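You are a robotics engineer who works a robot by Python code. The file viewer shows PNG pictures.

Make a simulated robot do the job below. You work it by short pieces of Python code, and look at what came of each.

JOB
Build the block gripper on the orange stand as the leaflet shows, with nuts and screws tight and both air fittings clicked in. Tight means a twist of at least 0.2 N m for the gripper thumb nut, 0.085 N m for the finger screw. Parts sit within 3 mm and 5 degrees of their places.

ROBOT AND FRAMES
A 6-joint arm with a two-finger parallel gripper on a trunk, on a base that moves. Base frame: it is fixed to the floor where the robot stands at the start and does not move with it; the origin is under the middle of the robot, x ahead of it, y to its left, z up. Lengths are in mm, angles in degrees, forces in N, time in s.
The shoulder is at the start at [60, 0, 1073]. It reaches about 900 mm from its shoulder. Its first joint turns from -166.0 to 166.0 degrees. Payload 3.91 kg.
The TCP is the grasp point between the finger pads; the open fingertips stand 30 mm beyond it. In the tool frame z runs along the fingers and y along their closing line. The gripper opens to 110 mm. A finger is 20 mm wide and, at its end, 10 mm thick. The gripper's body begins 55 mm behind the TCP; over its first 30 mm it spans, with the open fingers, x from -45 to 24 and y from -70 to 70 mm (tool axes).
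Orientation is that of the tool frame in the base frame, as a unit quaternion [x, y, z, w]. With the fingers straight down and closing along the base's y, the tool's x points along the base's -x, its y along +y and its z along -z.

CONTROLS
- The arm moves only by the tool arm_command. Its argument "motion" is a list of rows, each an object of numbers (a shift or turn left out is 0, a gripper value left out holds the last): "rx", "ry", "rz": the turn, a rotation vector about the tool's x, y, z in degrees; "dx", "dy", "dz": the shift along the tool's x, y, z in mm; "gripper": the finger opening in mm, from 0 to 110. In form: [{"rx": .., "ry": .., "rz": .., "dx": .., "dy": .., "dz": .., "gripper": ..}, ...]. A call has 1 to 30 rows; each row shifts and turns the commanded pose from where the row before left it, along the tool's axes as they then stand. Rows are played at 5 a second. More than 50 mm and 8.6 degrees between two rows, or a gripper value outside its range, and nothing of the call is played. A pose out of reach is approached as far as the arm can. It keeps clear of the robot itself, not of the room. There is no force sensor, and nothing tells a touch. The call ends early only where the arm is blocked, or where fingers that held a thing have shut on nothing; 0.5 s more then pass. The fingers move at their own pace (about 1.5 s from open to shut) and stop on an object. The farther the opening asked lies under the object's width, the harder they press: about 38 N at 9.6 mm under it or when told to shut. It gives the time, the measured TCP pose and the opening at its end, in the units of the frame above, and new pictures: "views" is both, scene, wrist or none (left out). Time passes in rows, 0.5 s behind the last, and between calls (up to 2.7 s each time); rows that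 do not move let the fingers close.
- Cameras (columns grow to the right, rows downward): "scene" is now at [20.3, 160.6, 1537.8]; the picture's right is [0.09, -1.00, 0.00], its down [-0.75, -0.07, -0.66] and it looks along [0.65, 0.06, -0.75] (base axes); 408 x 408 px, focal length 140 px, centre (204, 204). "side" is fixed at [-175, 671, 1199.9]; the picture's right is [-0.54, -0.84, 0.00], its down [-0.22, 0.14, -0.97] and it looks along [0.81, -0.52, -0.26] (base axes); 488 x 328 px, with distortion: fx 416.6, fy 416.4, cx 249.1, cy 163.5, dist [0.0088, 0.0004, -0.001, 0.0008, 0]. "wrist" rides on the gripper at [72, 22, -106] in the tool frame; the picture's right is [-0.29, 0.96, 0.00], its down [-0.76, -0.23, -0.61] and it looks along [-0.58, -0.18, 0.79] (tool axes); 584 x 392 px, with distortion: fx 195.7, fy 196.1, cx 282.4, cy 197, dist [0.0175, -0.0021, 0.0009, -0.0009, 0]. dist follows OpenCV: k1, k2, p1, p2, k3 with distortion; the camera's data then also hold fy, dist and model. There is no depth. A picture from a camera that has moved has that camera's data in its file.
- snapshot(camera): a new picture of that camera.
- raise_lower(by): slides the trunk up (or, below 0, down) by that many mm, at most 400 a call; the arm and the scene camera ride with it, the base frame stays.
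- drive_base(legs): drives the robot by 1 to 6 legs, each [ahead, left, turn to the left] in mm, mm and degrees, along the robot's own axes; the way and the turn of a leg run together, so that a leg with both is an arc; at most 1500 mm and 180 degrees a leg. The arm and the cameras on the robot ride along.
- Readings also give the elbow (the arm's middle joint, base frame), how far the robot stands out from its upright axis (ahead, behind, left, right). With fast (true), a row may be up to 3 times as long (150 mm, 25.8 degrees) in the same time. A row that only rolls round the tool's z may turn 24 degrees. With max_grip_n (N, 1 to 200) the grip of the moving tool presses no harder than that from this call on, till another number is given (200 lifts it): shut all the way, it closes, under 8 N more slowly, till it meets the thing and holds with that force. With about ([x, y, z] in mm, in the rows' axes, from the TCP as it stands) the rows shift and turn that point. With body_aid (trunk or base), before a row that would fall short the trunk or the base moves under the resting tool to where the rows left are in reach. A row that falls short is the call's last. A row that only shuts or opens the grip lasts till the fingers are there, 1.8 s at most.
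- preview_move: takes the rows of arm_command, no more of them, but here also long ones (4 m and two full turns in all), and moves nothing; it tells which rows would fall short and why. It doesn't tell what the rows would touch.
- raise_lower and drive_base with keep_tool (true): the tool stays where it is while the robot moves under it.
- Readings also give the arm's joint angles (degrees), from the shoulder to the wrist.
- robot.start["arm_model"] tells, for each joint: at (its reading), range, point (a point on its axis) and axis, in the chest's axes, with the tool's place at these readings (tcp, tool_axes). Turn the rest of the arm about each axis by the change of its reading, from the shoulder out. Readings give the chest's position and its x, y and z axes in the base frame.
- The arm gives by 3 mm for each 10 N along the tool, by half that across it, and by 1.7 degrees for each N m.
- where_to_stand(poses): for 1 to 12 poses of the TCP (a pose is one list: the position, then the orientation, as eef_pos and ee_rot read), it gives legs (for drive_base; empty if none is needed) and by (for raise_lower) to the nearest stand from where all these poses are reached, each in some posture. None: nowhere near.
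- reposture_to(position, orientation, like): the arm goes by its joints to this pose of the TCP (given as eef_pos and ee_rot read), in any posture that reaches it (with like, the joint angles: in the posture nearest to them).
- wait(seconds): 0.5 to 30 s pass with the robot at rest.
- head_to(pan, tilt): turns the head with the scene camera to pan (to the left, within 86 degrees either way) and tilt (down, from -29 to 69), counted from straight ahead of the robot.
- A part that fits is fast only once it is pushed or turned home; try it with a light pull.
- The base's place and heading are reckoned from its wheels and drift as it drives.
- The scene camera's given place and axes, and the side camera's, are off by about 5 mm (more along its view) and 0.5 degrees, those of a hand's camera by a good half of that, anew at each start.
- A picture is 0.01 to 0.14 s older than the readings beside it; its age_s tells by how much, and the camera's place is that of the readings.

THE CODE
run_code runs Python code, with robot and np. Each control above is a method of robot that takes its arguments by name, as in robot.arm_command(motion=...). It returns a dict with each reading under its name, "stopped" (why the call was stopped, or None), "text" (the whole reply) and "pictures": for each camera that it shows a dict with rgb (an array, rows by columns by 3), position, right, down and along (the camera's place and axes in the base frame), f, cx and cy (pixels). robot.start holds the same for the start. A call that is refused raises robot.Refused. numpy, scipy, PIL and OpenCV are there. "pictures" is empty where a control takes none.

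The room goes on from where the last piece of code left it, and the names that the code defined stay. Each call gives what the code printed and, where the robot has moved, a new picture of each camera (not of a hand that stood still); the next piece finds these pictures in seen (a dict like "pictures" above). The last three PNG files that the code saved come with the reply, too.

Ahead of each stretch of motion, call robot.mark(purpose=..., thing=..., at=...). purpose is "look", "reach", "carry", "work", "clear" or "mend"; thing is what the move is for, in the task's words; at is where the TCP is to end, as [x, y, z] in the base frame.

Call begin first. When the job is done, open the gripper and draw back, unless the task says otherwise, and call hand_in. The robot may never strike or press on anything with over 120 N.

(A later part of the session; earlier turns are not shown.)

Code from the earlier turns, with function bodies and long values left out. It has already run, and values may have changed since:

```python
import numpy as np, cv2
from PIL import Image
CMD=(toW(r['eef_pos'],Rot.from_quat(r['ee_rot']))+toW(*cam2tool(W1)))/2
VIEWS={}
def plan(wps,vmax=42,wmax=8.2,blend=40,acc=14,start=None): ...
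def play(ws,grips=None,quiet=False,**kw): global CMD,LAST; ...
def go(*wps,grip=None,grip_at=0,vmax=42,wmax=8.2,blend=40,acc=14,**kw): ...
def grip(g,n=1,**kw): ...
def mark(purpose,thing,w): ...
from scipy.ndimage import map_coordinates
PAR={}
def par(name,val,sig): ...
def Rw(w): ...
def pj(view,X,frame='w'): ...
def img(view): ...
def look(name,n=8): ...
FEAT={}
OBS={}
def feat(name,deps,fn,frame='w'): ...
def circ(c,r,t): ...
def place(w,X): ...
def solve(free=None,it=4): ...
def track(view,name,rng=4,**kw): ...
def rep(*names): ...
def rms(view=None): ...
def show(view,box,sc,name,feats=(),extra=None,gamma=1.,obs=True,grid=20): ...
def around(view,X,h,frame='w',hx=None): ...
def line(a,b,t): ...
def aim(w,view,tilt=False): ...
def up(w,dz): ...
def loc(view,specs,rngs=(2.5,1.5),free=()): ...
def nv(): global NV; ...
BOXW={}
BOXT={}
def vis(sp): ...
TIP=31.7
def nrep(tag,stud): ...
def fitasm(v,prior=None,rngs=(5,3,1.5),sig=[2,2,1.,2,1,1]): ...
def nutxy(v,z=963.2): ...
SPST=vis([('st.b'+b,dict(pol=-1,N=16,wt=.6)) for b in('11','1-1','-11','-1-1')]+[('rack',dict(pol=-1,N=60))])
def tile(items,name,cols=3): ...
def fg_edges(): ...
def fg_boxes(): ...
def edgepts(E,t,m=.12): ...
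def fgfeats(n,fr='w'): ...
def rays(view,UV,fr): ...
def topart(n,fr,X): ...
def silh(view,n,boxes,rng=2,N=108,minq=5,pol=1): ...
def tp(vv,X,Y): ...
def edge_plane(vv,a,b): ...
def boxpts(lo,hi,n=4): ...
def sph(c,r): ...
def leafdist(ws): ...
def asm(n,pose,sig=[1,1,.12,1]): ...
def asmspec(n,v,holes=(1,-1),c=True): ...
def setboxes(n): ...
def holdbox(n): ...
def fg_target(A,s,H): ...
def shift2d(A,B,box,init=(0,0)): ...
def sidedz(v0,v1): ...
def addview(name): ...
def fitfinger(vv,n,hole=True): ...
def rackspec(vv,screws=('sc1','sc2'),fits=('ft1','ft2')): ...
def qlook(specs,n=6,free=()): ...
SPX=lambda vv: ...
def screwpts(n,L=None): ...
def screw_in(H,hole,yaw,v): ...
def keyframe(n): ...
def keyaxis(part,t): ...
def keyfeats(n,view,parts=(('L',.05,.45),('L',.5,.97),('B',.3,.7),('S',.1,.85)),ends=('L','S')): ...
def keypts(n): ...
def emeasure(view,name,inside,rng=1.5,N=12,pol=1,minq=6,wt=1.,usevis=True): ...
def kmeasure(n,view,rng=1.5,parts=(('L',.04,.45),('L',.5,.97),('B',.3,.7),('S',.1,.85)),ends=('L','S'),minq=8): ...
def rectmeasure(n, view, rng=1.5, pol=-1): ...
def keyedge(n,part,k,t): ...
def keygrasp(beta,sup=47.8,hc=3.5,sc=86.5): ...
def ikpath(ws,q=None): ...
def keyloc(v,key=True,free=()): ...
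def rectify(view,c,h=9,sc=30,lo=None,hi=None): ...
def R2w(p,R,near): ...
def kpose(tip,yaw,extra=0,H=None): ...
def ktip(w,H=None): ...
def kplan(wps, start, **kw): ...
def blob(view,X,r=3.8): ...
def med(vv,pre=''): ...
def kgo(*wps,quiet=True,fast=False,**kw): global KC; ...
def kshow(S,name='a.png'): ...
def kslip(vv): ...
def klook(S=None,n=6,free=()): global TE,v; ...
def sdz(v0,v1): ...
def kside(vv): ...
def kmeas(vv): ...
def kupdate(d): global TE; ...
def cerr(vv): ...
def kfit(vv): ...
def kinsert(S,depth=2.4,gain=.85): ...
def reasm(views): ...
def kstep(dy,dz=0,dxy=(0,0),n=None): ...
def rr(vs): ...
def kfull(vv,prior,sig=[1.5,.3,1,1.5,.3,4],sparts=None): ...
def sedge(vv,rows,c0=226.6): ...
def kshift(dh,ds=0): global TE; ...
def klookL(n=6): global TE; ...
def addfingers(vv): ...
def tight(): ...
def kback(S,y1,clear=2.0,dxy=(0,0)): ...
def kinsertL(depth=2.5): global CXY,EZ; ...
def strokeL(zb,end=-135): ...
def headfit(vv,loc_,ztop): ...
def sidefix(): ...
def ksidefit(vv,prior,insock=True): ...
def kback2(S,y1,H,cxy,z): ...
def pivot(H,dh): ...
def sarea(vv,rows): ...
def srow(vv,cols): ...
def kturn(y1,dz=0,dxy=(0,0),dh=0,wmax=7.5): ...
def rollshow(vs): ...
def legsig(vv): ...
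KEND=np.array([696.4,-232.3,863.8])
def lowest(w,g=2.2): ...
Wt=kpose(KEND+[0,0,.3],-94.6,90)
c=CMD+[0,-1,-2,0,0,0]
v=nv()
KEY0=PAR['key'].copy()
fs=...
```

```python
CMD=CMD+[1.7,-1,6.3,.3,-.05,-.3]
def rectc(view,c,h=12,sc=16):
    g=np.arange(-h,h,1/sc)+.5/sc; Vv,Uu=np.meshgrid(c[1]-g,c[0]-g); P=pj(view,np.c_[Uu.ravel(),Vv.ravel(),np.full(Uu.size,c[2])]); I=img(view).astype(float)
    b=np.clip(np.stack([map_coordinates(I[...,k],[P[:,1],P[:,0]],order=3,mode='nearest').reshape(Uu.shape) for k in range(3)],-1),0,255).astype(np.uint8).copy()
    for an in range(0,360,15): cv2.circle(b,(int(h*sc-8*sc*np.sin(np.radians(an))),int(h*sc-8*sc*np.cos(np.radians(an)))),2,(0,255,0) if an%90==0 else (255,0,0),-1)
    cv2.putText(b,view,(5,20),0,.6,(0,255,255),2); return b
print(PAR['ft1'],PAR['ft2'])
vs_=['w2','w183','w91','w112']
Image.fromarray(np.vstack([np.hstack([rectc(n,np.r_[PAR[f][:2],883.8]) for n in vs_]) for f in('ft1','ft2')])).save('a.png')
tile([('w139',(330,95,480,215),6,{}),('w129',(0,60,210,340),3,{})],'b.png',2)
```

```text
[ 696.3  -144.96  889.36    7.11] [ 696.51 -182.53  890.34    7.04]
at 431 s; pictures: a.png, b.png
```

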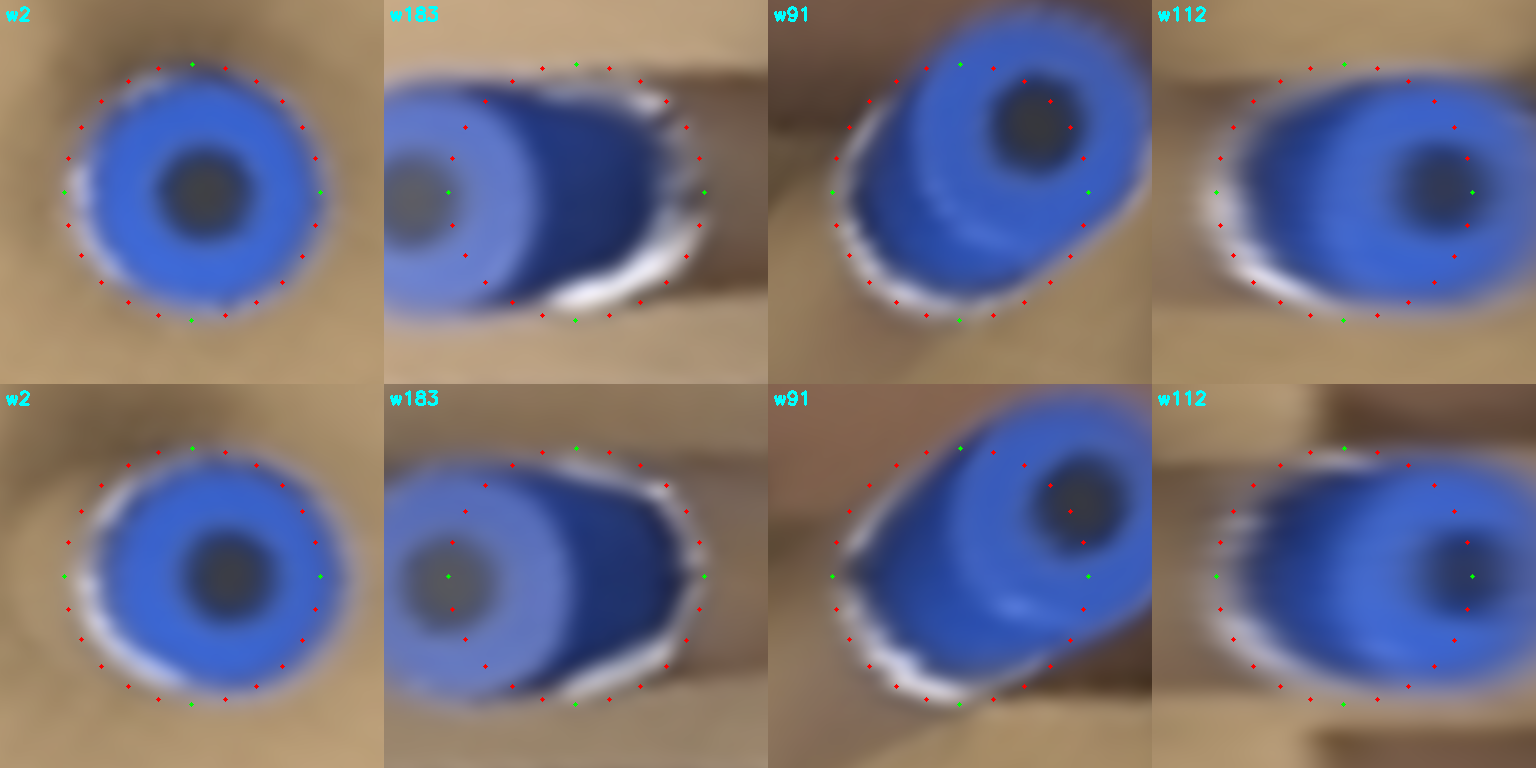

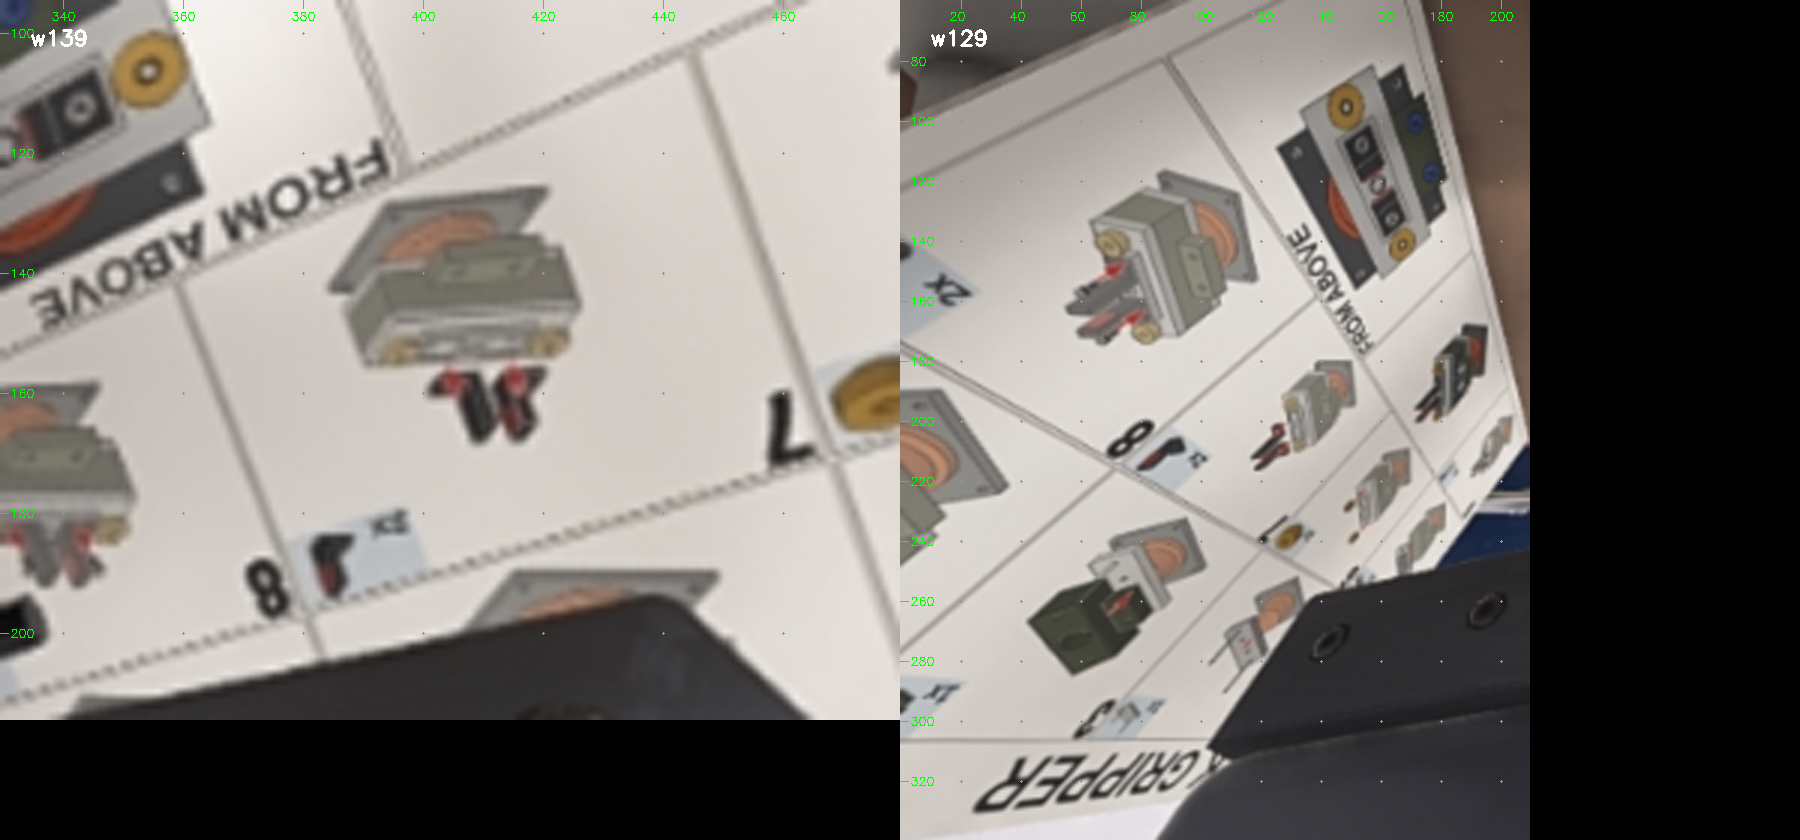

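```python
GF=np.r_[PAR['ft2'][:2],874.4+TIP,0,0,0]
wps=[CMD+[0,-8,26,0,0,0],[695,-262,945,-70,30,0],[695.5,-190,950,-8,2,0],np.r_[GF[:2]+[-1,1],930,0,0,0]]
ws=plan(wps,blend=22); Q,ok=ikpath(ws); print(len(ws),ok.all(),leafdist(ws))
tips=np.array([[(w[:3]+Rw(w)@[x,y,TIP]) for x in(-10,10) for y in(-23,23)] for w in ws]); print(np.round(tips[:,:,2].min(1)),np.round(tips[:,:,1].max(1)))
assert ok.all() and tips[tips[:,:,1]>-205][:,2].min()>895
mark('reach','air fitting',GF); play(ws,[None]*3+[27]+[None]*(len(ws)-4))
def ftloc(vv,fits):
    for rg in (3,1.5,1):
        fs=rectmeasure('kb1',vv,rg)+rectmeasure('kb2',vv,rg)
        for n,kw in SPST+rackspec(vv,screws=(),fits=fits): track(vv,n,rg,**kw); fs.append(n)
        solve(['@'+vv])
    print(vv,'true-cmd',PAR['@'+vv]-VIEWS[vv]['cmd']); return fs
v=nv(); look(v,6); fs=ftloc(v,('ft1','ft2')); rms(v)
for k in [k for k in OBS if k[1].startswith('key.')]: OBS.pop(k)
par('key',[700.5,-232,863.7,-4.6,0],[3,3,.1,3,.05])
for rg in (2,1.5,1): f2=kmeasure('key',v,rg); kmeasure('key','w186',rg); solve(['key'])
rep('key'); show(v,(120,60,420,250),5,'a.png',feats=fs+f2)
```

```text
16 True 158.93393078856553
[864. 881. 890. 899. 909. 913. 913. 913. 914. 914. 915. 916. 917. 915. 905. 898.] [-284. -282. -267. -252. -237. -226. -218. -209. -202. -194. -187. -180. -173. -165. -161. -159.]
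t 434.3 cmd [ 695.51 -181.53  930.      0.      0.      0.  ] err [ 1.08 -0.99 -0.5   0.25  0.    0.  ] gap 27.3 q [18.6, 43.2, 0.0, 83.1, 0.0, 53.7, -18.8] trunk [-513.0, 77.0]
w187 eef-cmd [ 1.08 -0.99 -0.5   0.25  0.    0.  ] cam-cmd [ 1.89 -1.94  0.29  0.29  0.02  0.03]
w187 true-cmd [ 0.9  -0.71 -0.05  0.26  0.12  0.09]
{('w187', 'kb1.e0'): (0.2, 14), ('w187', 'kb1.e1'): (0.15, 5), ('w187', 'kb1.e2'): (0.11, 17), ('w187', 'kb2.e0'): (0.18, 18), ('w187', 'kb2.e1'): (0.34, 5), ('w187', 'kb2.e2'): (0.11, 20), ('w187', 'kb2.e3'): (0.26, 3), ('w187', 'rack'): (0.3, 47), ('w187', 'ft1'): (0.17, 6), ('w187', 'ft2'): (0.3, 11)}
key [ 699.52 -232.78  863.72   -5.05    0.01] +- [0.05 0.06 0.06 0.06 0.04]
at 434 s; pictures: scene, wrist, side, a.png
```

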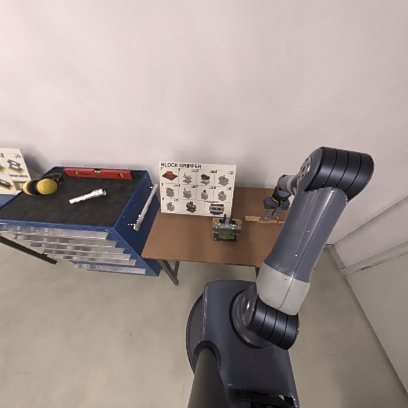

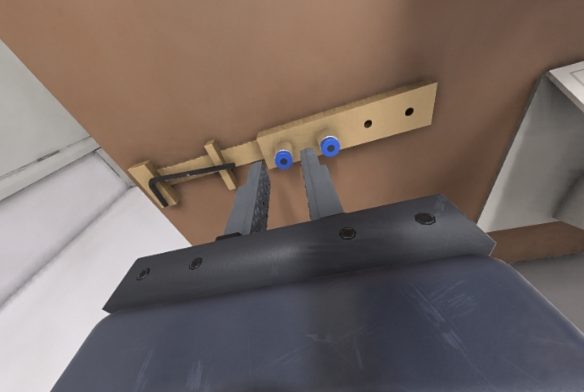

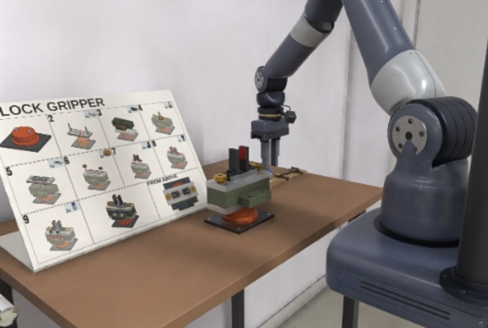

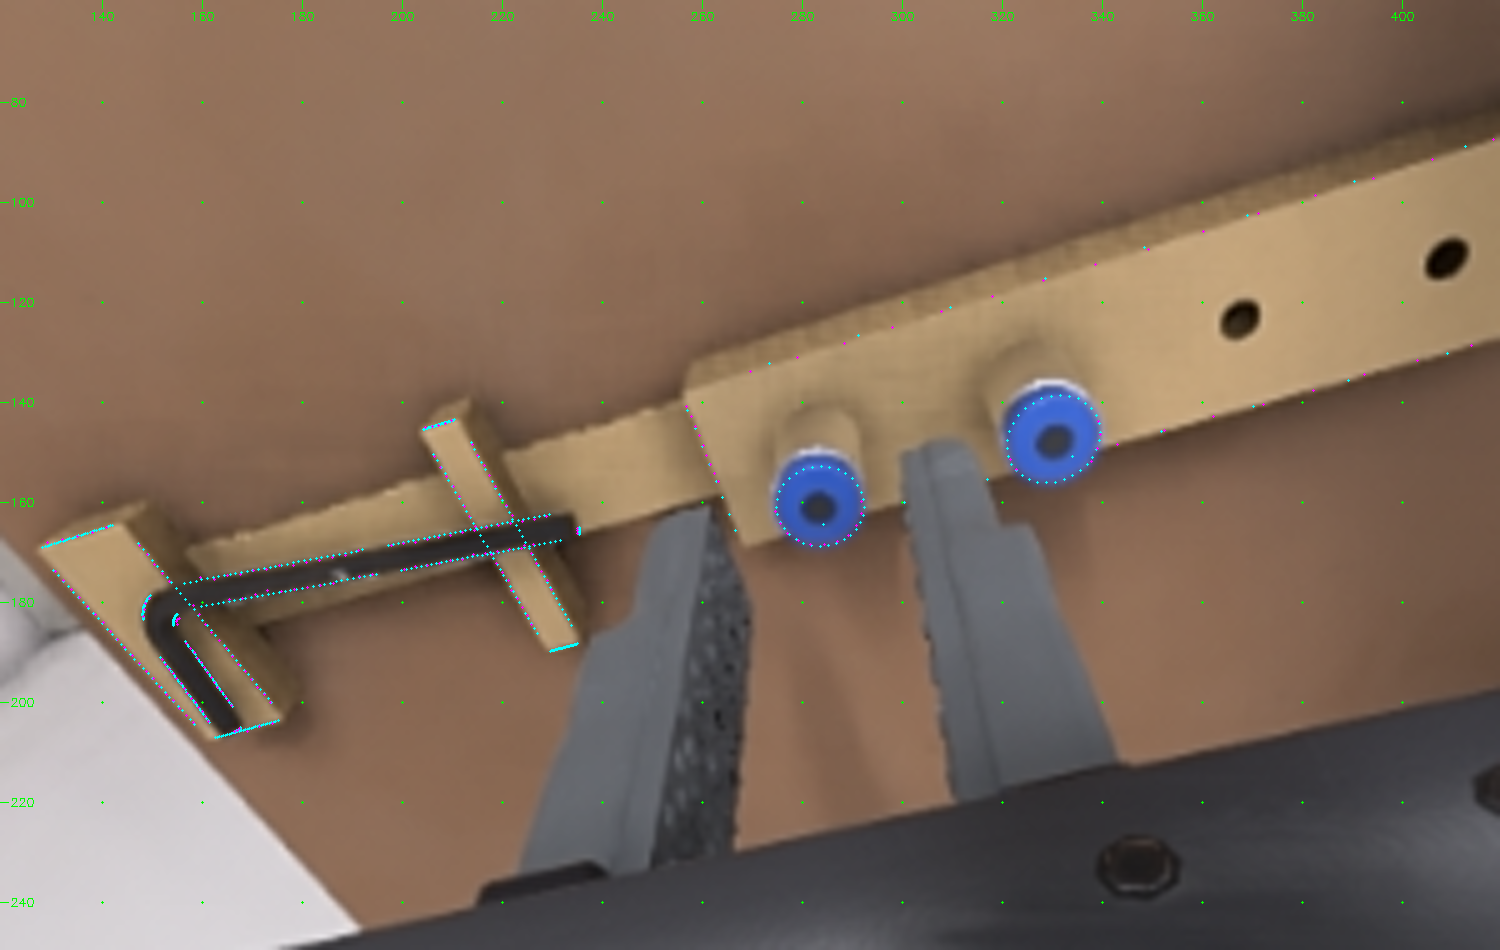

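```python
import inspect
print(CMD, GF, PAR['@'+v])
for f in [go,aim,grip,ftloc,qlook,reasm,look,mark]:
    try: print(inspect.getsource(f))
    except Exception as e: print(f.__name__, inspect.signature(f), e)
print(aim(GF,v))
show(v,name='a')
```

```text
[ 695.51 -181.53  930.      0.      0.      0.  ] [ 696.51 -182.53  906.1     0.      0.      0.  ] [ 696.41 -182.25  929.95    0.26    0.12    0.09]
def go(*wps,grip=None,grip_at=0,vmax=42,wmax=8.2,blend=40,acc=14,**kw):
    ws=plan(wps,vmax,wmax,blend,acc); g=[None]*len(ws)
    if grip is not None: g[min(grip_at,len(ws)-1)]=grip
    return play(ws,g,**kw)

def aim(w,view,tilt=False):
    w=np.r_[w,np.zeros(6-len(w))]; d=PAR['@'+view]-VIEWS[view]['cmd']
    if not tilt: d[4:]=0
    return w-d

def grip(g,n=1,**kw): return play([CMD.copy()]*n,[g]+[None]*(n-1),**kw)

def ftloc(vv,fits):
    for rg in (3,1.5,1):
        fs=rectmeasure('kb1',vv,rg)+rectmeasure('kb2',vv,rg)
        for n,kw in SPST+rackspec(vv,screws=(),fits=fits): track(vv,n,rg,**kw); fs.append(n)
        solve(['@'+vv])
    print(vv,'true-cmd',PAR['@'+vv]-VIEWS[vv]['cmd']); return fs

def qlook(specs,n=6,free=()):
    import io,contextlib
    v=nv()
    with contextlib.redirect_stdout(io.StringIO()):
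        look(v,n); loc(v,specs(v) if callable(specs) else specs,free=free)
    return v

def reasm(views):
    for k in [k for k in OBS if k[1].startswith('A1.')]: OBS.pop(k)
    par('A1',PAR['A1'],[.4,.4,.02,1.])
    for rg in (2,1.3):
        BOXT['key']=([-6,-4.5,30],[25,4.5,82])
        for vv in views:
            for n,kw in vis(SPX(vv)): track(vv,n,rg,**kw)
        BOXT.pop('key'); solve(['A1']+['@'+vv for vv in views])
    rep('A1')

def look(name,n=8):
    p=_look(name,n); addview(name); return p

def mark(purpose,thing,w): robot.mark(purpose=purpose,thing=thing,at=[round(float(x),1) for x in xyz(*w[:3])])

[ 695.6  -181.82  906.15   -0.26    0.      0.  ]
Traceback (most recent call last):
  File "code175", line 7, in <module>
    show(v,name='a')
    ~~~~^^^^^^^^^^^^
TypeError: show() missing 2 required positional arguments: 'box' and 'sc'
at 434 s; pictures: none, as the robot has not moved
```

```python
go(aim(GF,v),acc=6)
v=nv(); look(v,6)
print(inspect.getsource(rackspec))
try:
    ftloc(v,('ft1','ft2'))
except Exception as e:
    import traceback; traceback.print_exc()
print(PAR['@'+v])
show(v,(0,0,584,392),3,'a')
```

```text
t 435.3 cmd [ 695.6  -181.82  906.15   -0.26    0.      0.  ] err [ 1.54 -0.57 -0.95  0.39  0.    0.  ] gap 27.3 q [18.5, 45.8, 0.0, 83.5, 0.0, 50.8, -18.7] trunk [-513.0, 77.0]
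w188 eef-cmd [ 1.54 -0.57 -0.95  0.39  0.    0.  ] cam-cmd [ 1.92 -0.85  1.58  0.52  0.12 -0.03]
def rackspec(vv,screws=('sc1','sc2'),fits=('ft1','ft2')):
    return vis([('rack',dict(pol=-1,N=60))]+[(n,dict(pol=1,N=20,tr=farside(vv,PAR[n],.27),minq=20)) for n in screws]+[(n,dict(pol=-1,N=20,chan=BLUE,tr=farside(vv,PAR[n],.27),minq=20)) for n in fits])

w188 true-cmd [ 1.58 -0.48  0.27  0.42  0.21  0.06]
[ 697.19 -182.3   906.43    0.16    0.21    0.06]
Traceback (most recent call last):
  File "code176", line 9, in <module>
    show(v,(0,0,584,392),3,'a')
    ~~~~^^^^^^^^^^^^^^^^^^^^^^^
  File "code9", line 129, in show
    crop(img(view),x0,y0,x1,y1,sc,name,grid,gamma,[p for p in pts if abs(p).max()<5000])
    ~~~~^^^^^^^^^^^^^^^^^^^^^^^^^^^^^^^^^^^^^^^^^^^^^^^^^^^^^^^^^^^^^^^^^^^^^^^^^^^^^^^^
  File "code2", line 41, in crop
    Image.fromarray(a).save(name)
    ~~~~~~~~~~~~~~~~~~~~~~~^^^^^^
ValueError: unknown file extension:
at 435 s; pictures: scene, wrist, side
```

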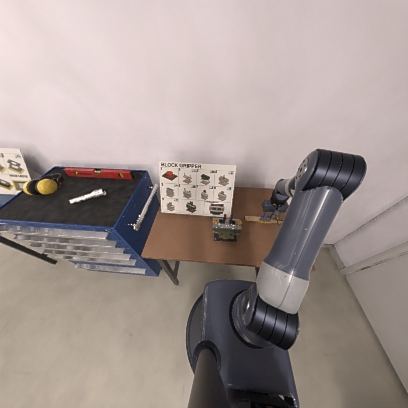

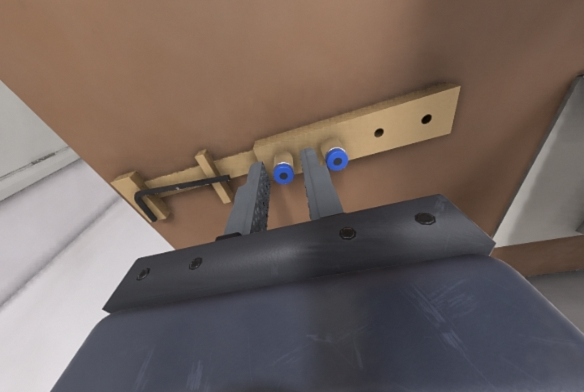

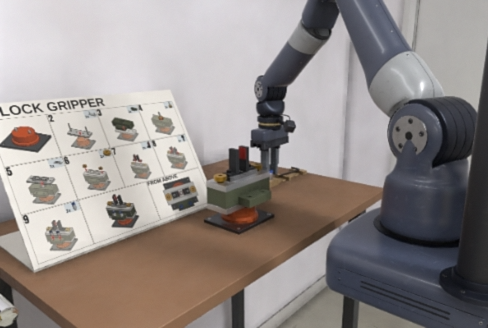

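```python
show(v,(230,120,370,220),10,'a.png')
print(PAR['ft1'],PAR['ft2'])
```

```text
[ 696.3  -144.96  889.36    7.11] [ 696.51 -182.53  890.34    7.04]
at 435 s; pictures: a.png
```

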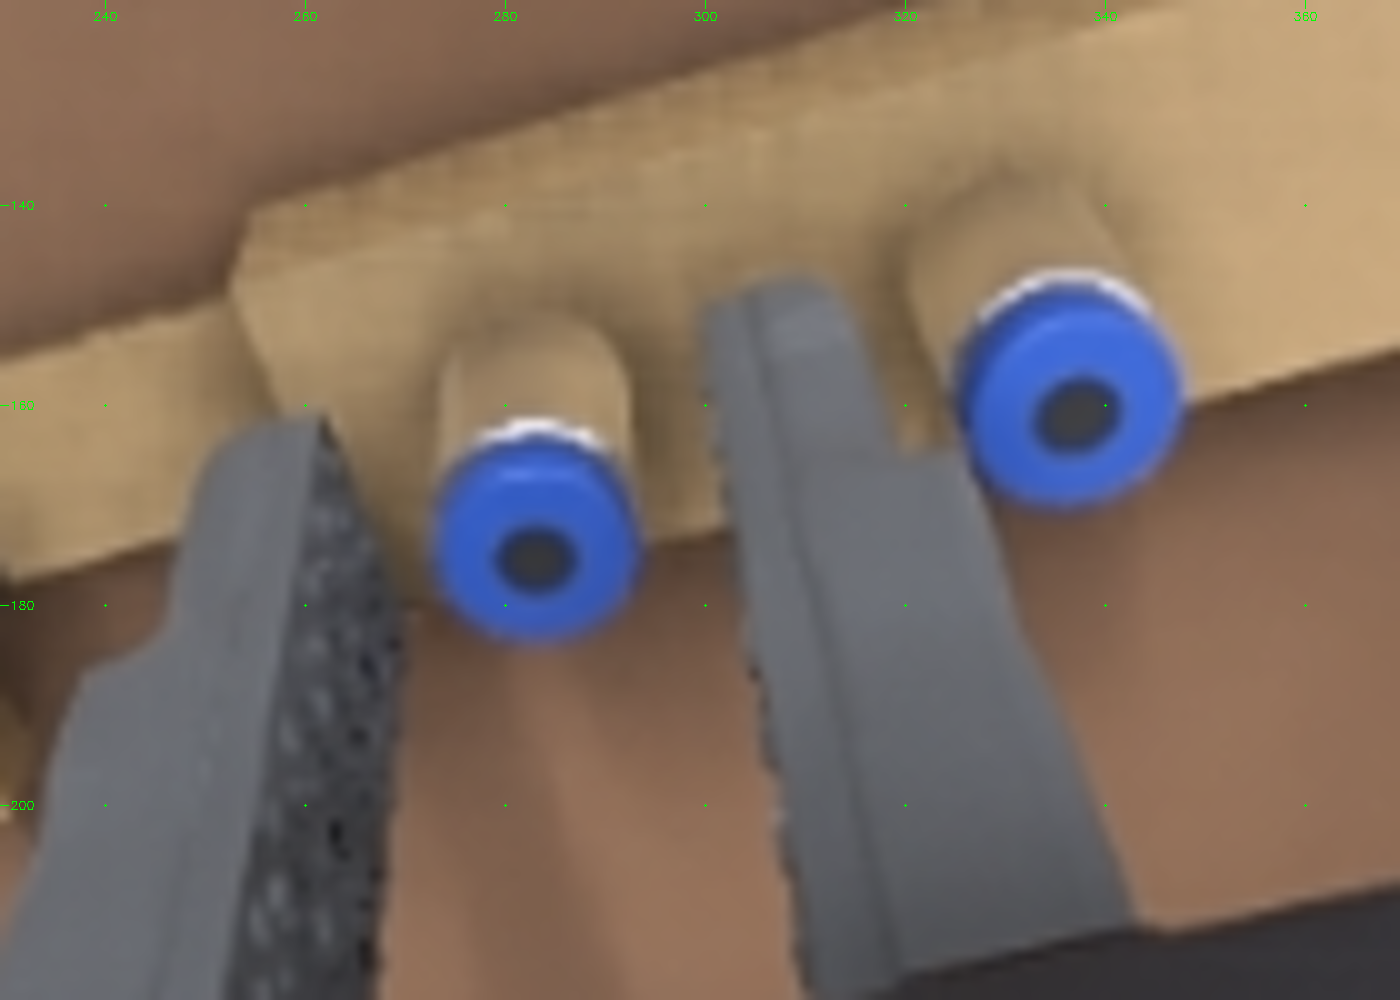

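```python
grip(0)
v=nv(); look(v,6)
ftloc(v,('ft1',))
print(PAR['@'+v])
show(v,(230,120,370,220),10,'a.png',feats=['ft2'])
```

```text
t 436.0 cmd [ 695.6  -181.82  906.15   -0.26    0.      0.  ] err [ 1.42 -0.64 -0.65  0.39  0.    0.  ] gap 13.6 q [18.5, 45.7, 0.0, 83.5, 0.0, 50.9, -18.7] trunk [-513.0, 77.0]
w189 eef-cmd [ 1.42 -0.64 -0.65  0.39  0.    0.  ] cam-cmd [ 1.74 -0.83  1.93  0.52  0.17 -0.02]
w189 true-cmd [ 1.26 -0.67  0.63  0.48  0.08  0.02]
[ 696.87 -182.49  906.78    0.21    0.08    0.02]
at 436 s; pictures: scene, wrist, side, a.png
```

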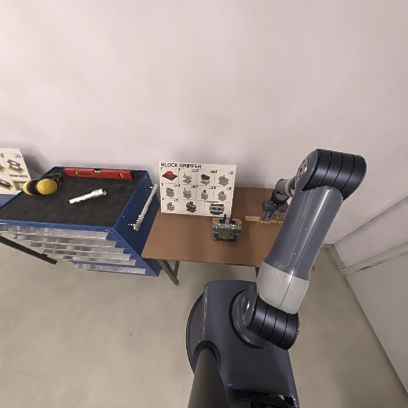

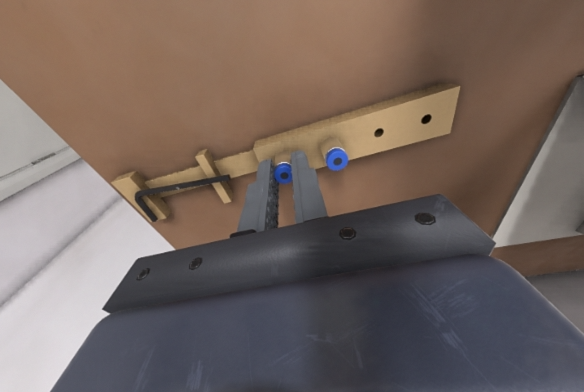

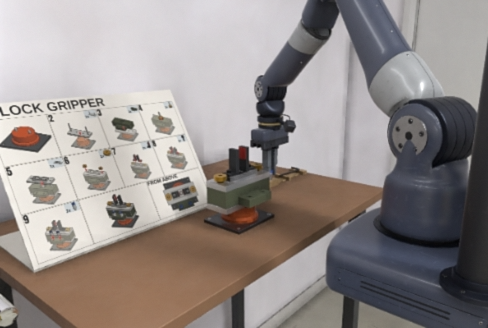

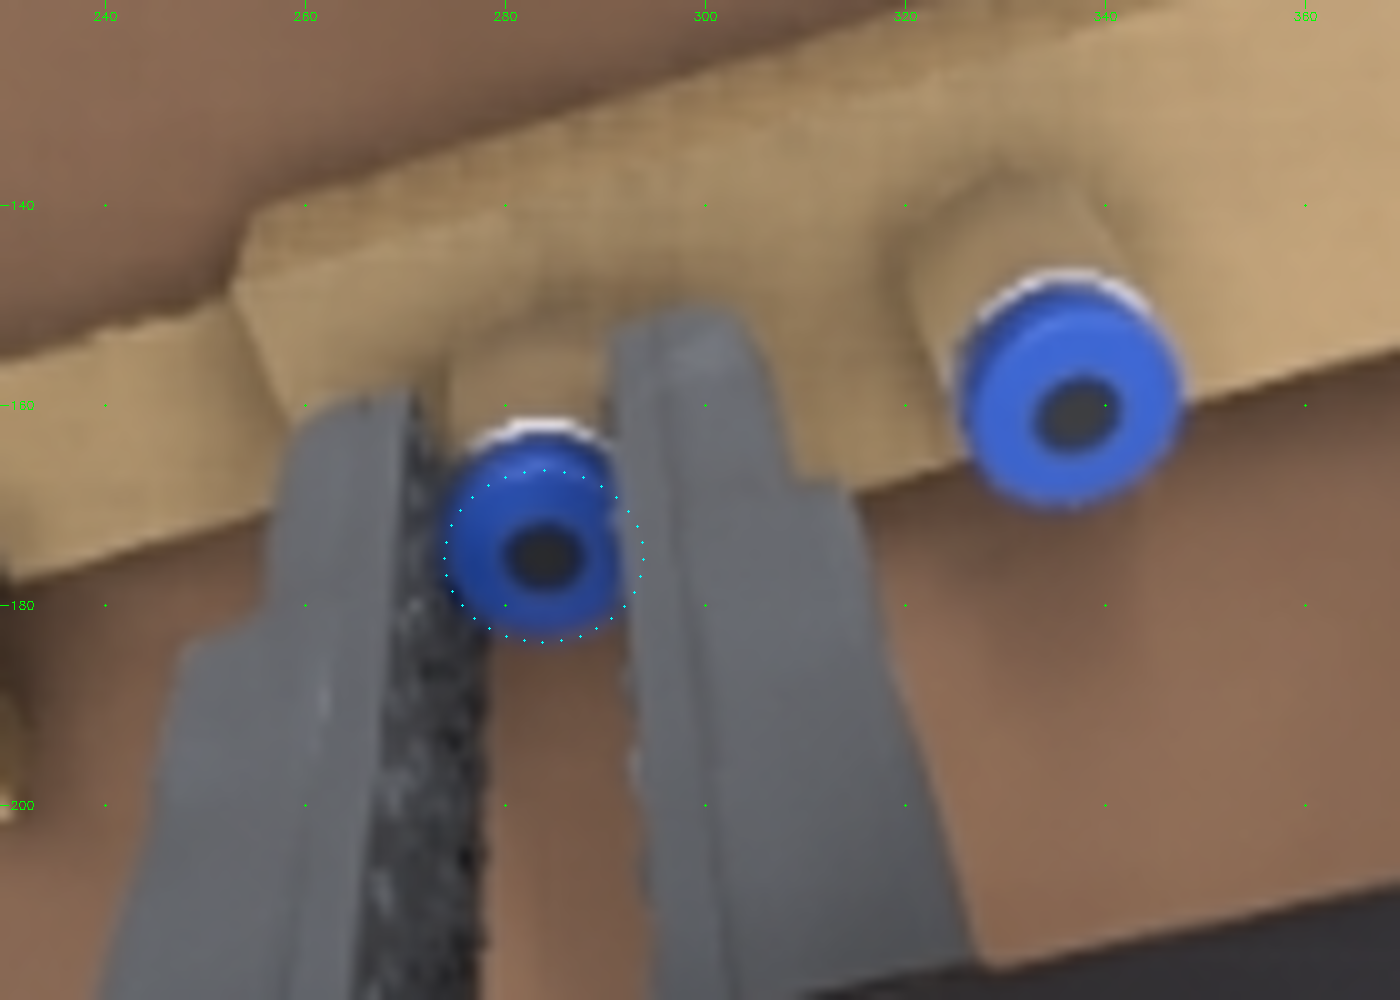

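```python
VG=v
print({k:BOXW[k] for k in BOXW}); print({k:BOXT[k] for k in BOXT})
print([k for k in FEAT if k.startswith('A1')], PAR['A1'])
PC={s:FEAT['A1.p%d'%s][1](np.arange(16)/16).mean(0) for s in (1,-1)}; print(PC)
for k in FEAT:
    if k.startswith('A1'):
        X=FEAT[k][1]((np.arange(64)+.5)/64); print(k,X.min(0),X.max(0))
H=aim([PC[-1][0],PC[-1][1],985,0],v)
wps=[up(CMD,45),np.array([546,-60,988,-.3,0,0]),H]
ws=plan(wps,42,8.2,25,10)
print(np.array(ws)[:,:4]); Q,ok=ikpath(ws); print(ok,Q[-1])
```

```text
{'asm': (array([594.6,  58.3, 948.4,  89.5]), array([-69, -27, -60]), array([69. , 27. , -0.8])), 'blk': (array([594.6,  58.3, 948.4,  89.5]), array([-36,  26, -48]), array([ 35. ,  58. , -29.8])), 'rim': (array([594.6,  58.3, 948.4,  89.5]), array([-43, -15,   0]), array([43., 15.,  5.])), 'nutR': (array([594.6,  58.3, 948.4,  89.5]), array([-70.5, -13. ,   0. ]), array([-44.5,  13. ,  13.8])), 'nutL': (array([594.6,  58.3, 948.4,  89.5]), array([ 44, -13,   0]), array([70. , 13. , 13.8])), 'fL': (array([595.09,  89.43, 954.28, -90.5 ]), array([ 10.5, -12. ,   0. ]), array([25, 12, 56])), 'fLf': (array([595.09,  89.43, 954.28, -90.5 ]), array([ -9.5, -12. ,   0. ]), array([22. , 12. ,  6.5])), 'fR': (array([594.59,  27.07, 954.24,  89.51]), array([ 10.5, -12. ,   0. ]), array([25, 12, 56])), 'fRf': (array([594.59,  27.07, 954.24,  89.51]), array([ -9.5, -12. ,   0. ]), array([22. , 12. ,  6.5]))}
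{}
['A1.rect', 'A1.c', 'A1.h1', 'A1.t1', 'A1.h-1', 'A1.t-1', 'A1.rim', 'A1.rim0', 'A1.pk1', 'A1.pf1', 'A1.pk-1', 'A1.pf-1', 'A1.p1', 'A1.no1', 'A1.ni1', 'A1.p-1', 'A1.no-1', 'A1.ni-1'] [594.66  58.95 948.29  89.4 ]
{1: array([549.49,  79.88, 919.34]), -1: array([549.04,  38.22, 919.34])}
A1.rect [566.03 -11.58 948.29] [623.3  129.48 948.29]
A1.c [587.71  52.   958.  ] [601.61  65.9  958.  ]
A1.h1 [590.79 111.65 948.29] [599.73 120.59 948.29]
A1.t1 [591.74  86.74 954.09] [598.24  93.24 954.09]
A1.h-1 [589.59  -2.69 948.29] [598.53   6.25 948.29]
A1.t-1 [591.09  24.66 954.09] [597.58  31.16 954.09]
A1.rim [579.36  15.7  958.11] [609.96 102.2  958.11]
A1.rim0 [579.36  15.7  948.29] [609.96 102.2  948.29]
A1.pk1 [582.99  67.93 958.11] [606.85  99.86 958.11]
A1.pf1 [582.99  67.93 954.09] [606.85  99.86 954.09]
A1.pk-1 [582.47  18.04 958.11] [606.33  49.97 958.11]
A1.pf-1 [582.47  18.04 954.09] [606.33  49.97 954.09]
A1.p1 [544.89  75.28 919.34] [554.09  84.48 919.34]
A1.no1 [582.64 102.76 962.87] [608.18 128.3  962.87]
A1.ni1 [591.3  111.42 962.87] [599.52 119.64 962.87]
A1.p-1 [544.44  33.62 919.34] [553.64  42.82 919.34]
A1.no-1 [581.45 -10.81 962.87] [607.    14.74 962.87]
A1.ni-1 [590.12  -2.14 962.87] [598.34   6.07 962.87]
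[[ 695.6  -181.82  915.12   -0.26]
 [ 695.38 -181.64  933.03   -0.26]
 [ 683.36 -171.85  953.26   -0.27]
 [ 656.23 -149.76  960.85   -0.27]
 [ 627.56 -126.41  967.91   -0.28]
 [ 598.88 -103.06  974.97   -0.29]
 [ 570.21  -79.72  982.04   -0.29]
 [ 548.31  -50.5   987.07   -0.32]
 [ 546.81  -14.84  986.34   -0.38]
 [ 547.29   12.03  985.36   -0.43]
 [ 547.61   29.94  984.7    -0.46]
 [ 547.77   38.89  984.37   -0.48]]
[ True  True  True  True  True  True  True  True  True  True  True  True] [-12.81  17.16   0.   113.22  -0.03  49.63  13.31]
at 436 s; pictures: none, as the robot has not moved
```

```python
mark('carry','air fitting',[PC[-1][0],PC[-1][1],961.5])
go(up(CMD,48),np.array([538,-55,990,-.3,0,0]),H,blend=25,acc=10)
v=nv(); look(v,8)
loc(v,vis(SPX(v)))
reasm([v]); print(PAR['@'+v],PAR['@'+v]-VIEWS[v]['cmd'])
show(v,(200,90,400,240),8,'a.png',feats=['A1.p1','A1.p-1'])
c=pj(v+'.s',PC[-1])[0]; print(c)
show(v+'.s',(int(c[0])-50,int(c[1])-50,int(c[0])+40,int(c[1])+30),14,'b.png',feats=['A1.p1','A1.p-1'])
```

```text
t 439.6 cmd [547.77  38.89 984.37  -0.48   0.     0.  ] err [ 0.09 -0.97  1.23  0.14  0.11 -0.02] gap 13.6 q [-12.2, 16.9, 0.0, 113.3, 0.1, 50.0, 12.5] trunk [-513.0, 77.0]
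w190 eef-cmd [ 0.09 -0.97  1.23  0.14  0.11 -0.02] cam-cmd [-0.27 -0.42  0.65  0.19  0.18 -0.14]
w190 true-cmd [ 0.23 -0.5  -0.15  0.01  0.21 -0.1 ]
{('w190', 'st.b-11'): (0.16, 12), ('w190', 'st.b-1-1'): (0.24, 16), ('w190', 'rack'): (0.16, 9), ('w190', 'A1.rect'): (0.21, 11), ('w190', 'A1.p1'): (0.25, 13), ('w190', 'A1.no1'): (0.24, 5), ('w190', 'A1.ni1'): (0.22, 12), ('w190', 'A1.p-1'): (0.46, 8)}
A1 [594.57  58.9  948.29  89.61] +- [0.18 0.17 0.02 0.12]
[547.87  38.35 984.07  -0.42   0.16  -0.11] [ 0.09 -0.54 -0.3   0.05  0.16 -0.11]
[261.58 190.77]
at 440 s; pictures: scene, wrist, side, a.png, b.png
```

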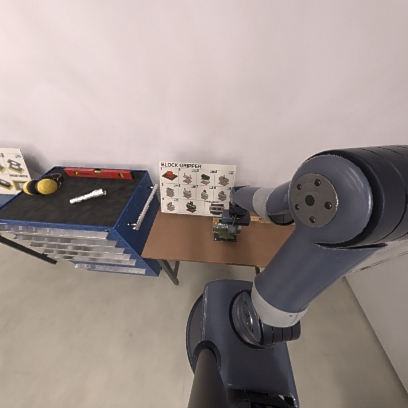

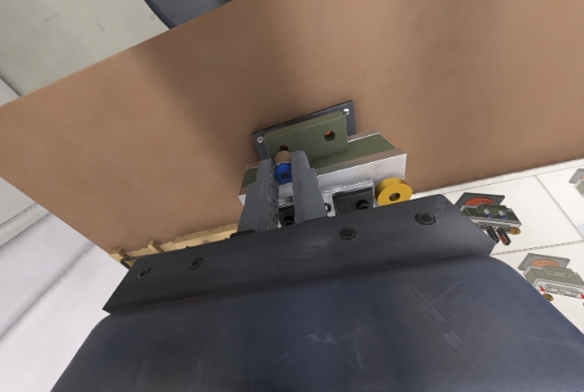

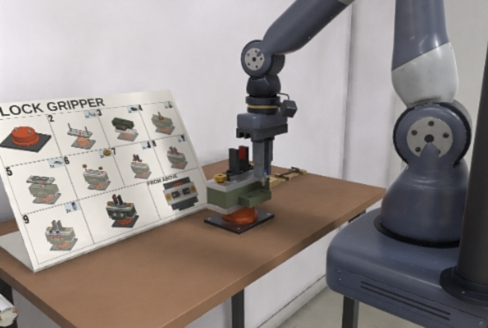

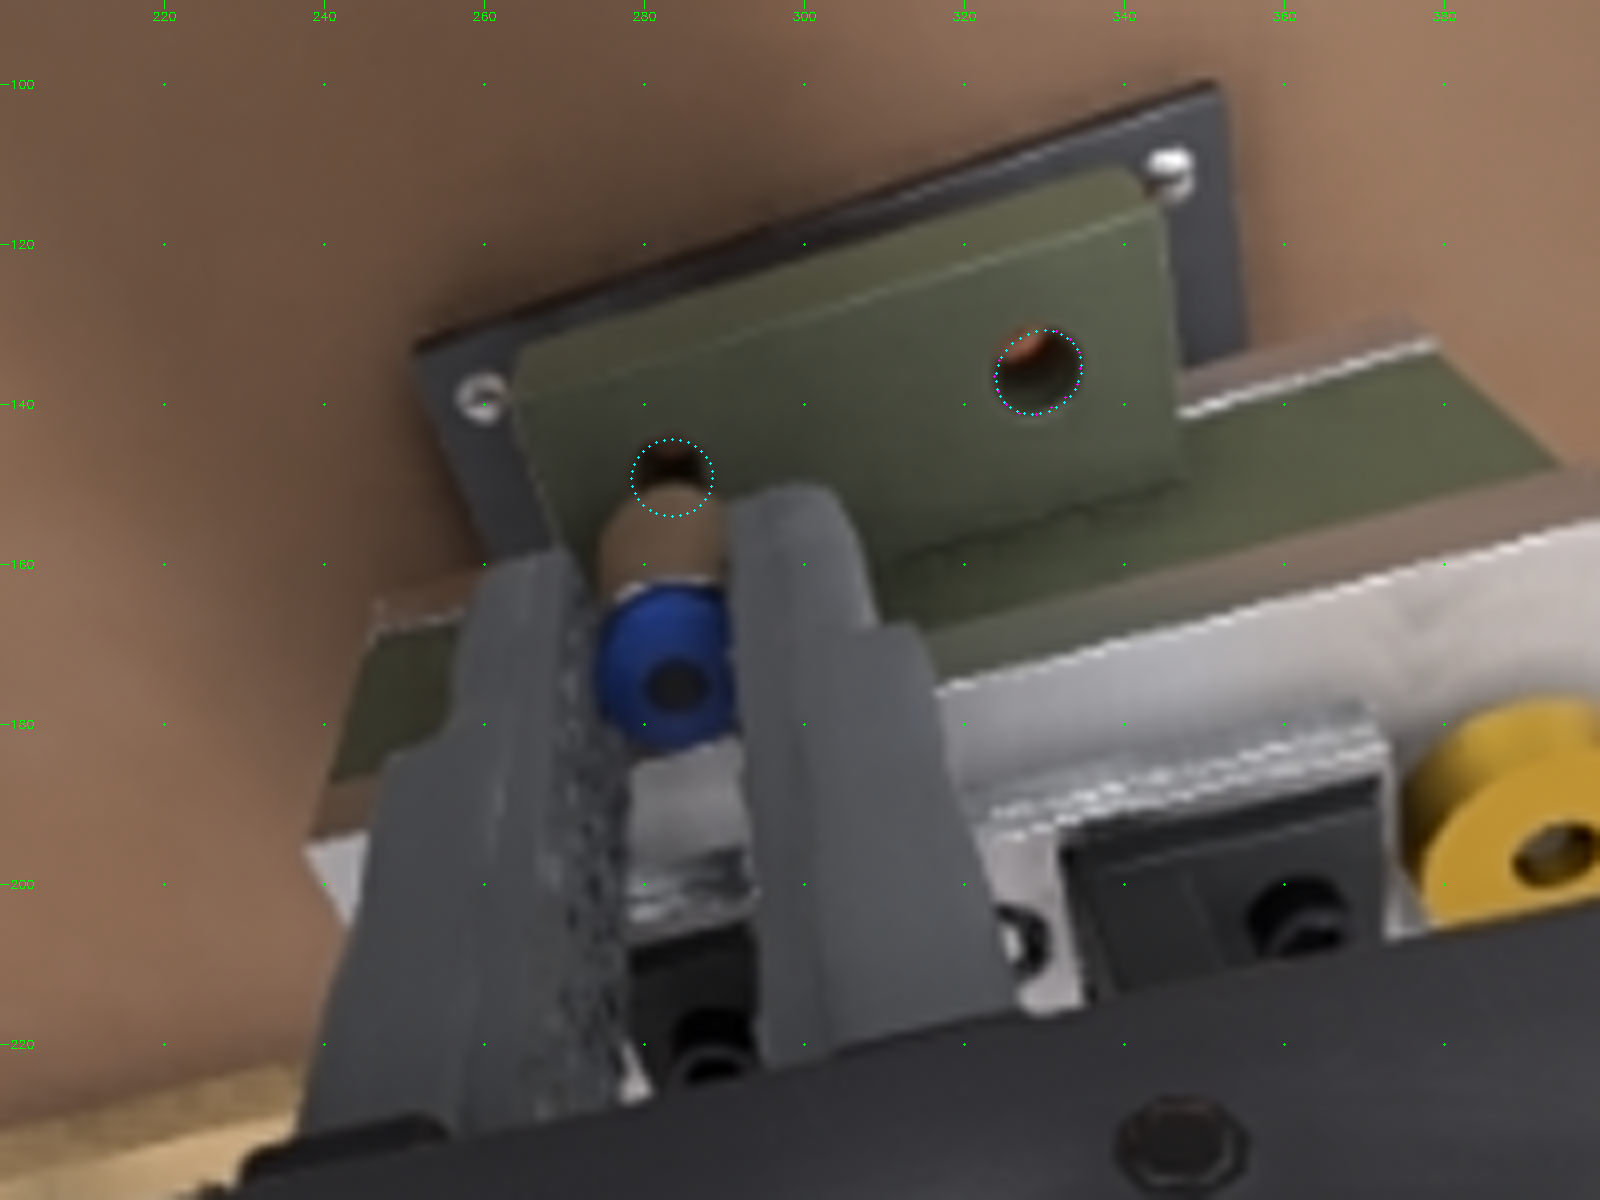

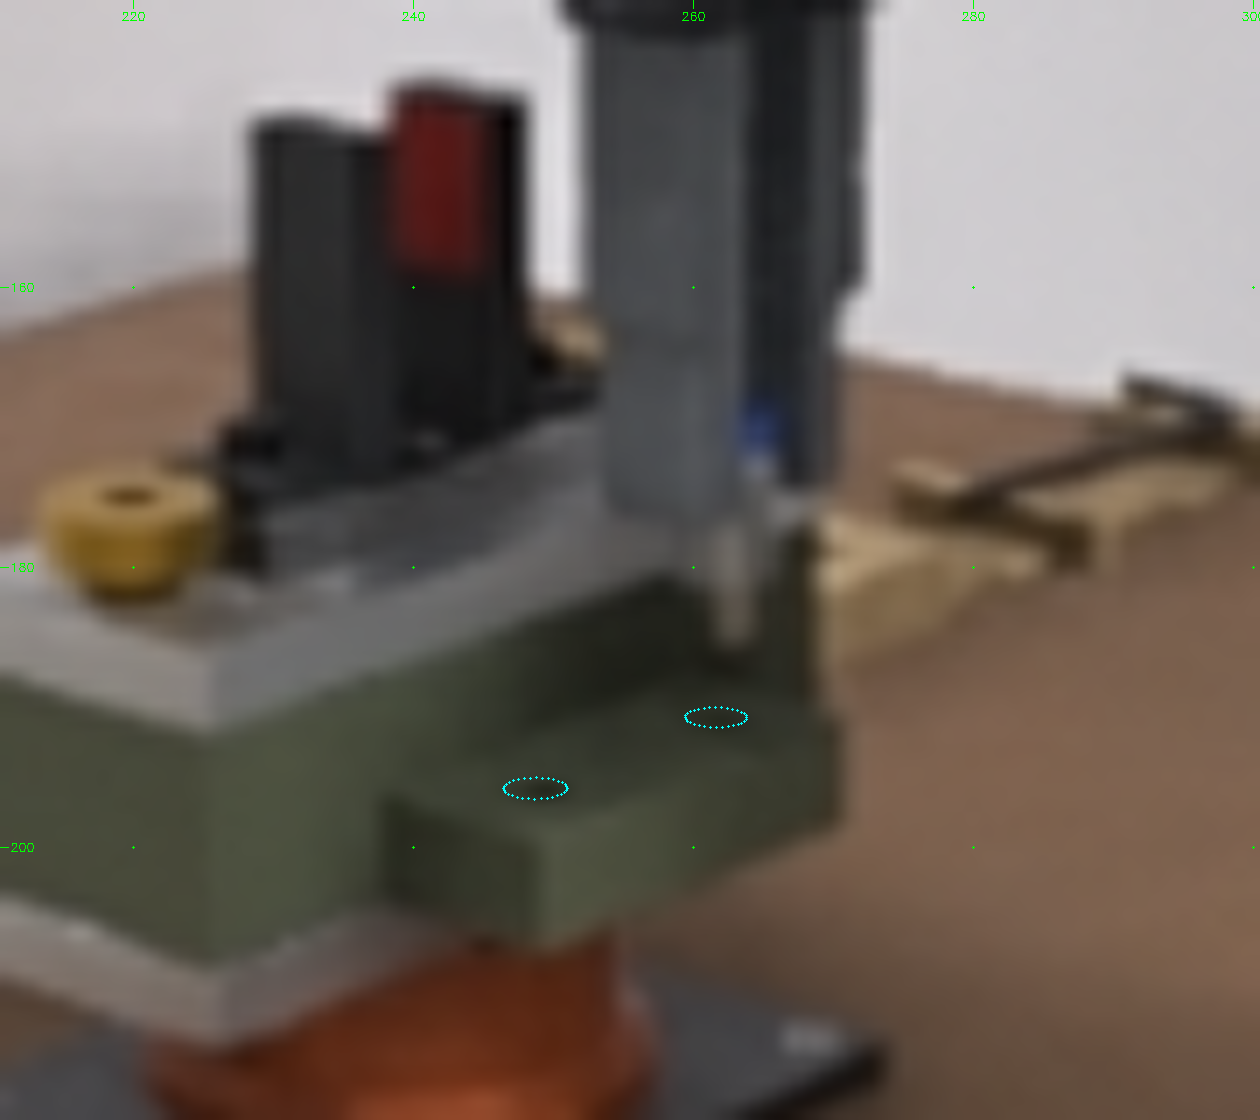

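```python
t=(np.arange(48)+.5)/48
def ftm(c0,tilt=(0,0),parts=((0,7.05),(0,3.0),(-5.7,7.6),(-25.75,7.6),(-37.75,4))):
    return np.vstack([circ(np.array(c0)+[tilt[0]*-dz,tilt[1]*-dz,dz],r,t) for dz,r in parts])
c0=[-.36,-.04,-16.44]
X=ftm(c0)
tile([(v,(266,138,302,190),18,dict(extra=pj(v,X,'t'),gamma=.6,feats=['A1.p-1'])),(v,(266,138,302,190),18,dict(gamma=.6)),(v+'.s',(252,164,274,196),29,dict(extra=pj(v+'.s',X,'t'),gamma=.6,feats=['A1.p-1']))],'a.png',3)
print(FEAT['A1.p1'][0], [ (k,PAR[k]) for k in FEAT['A1.p1'][0]])
```

```text
['A1', 'bdrel', 'bddim2'] [('A1', array([594.57,  58.9 , 948.29,  89.61])), ('bdrel', array([ -0.39,  -0.75, -11.19,  -0.01])), ('bddim2', array([ 20.83,  46.15, -17.76,   4.6 ,  71.54,  59.32]))]
at 440 s; pictures: a.png
```

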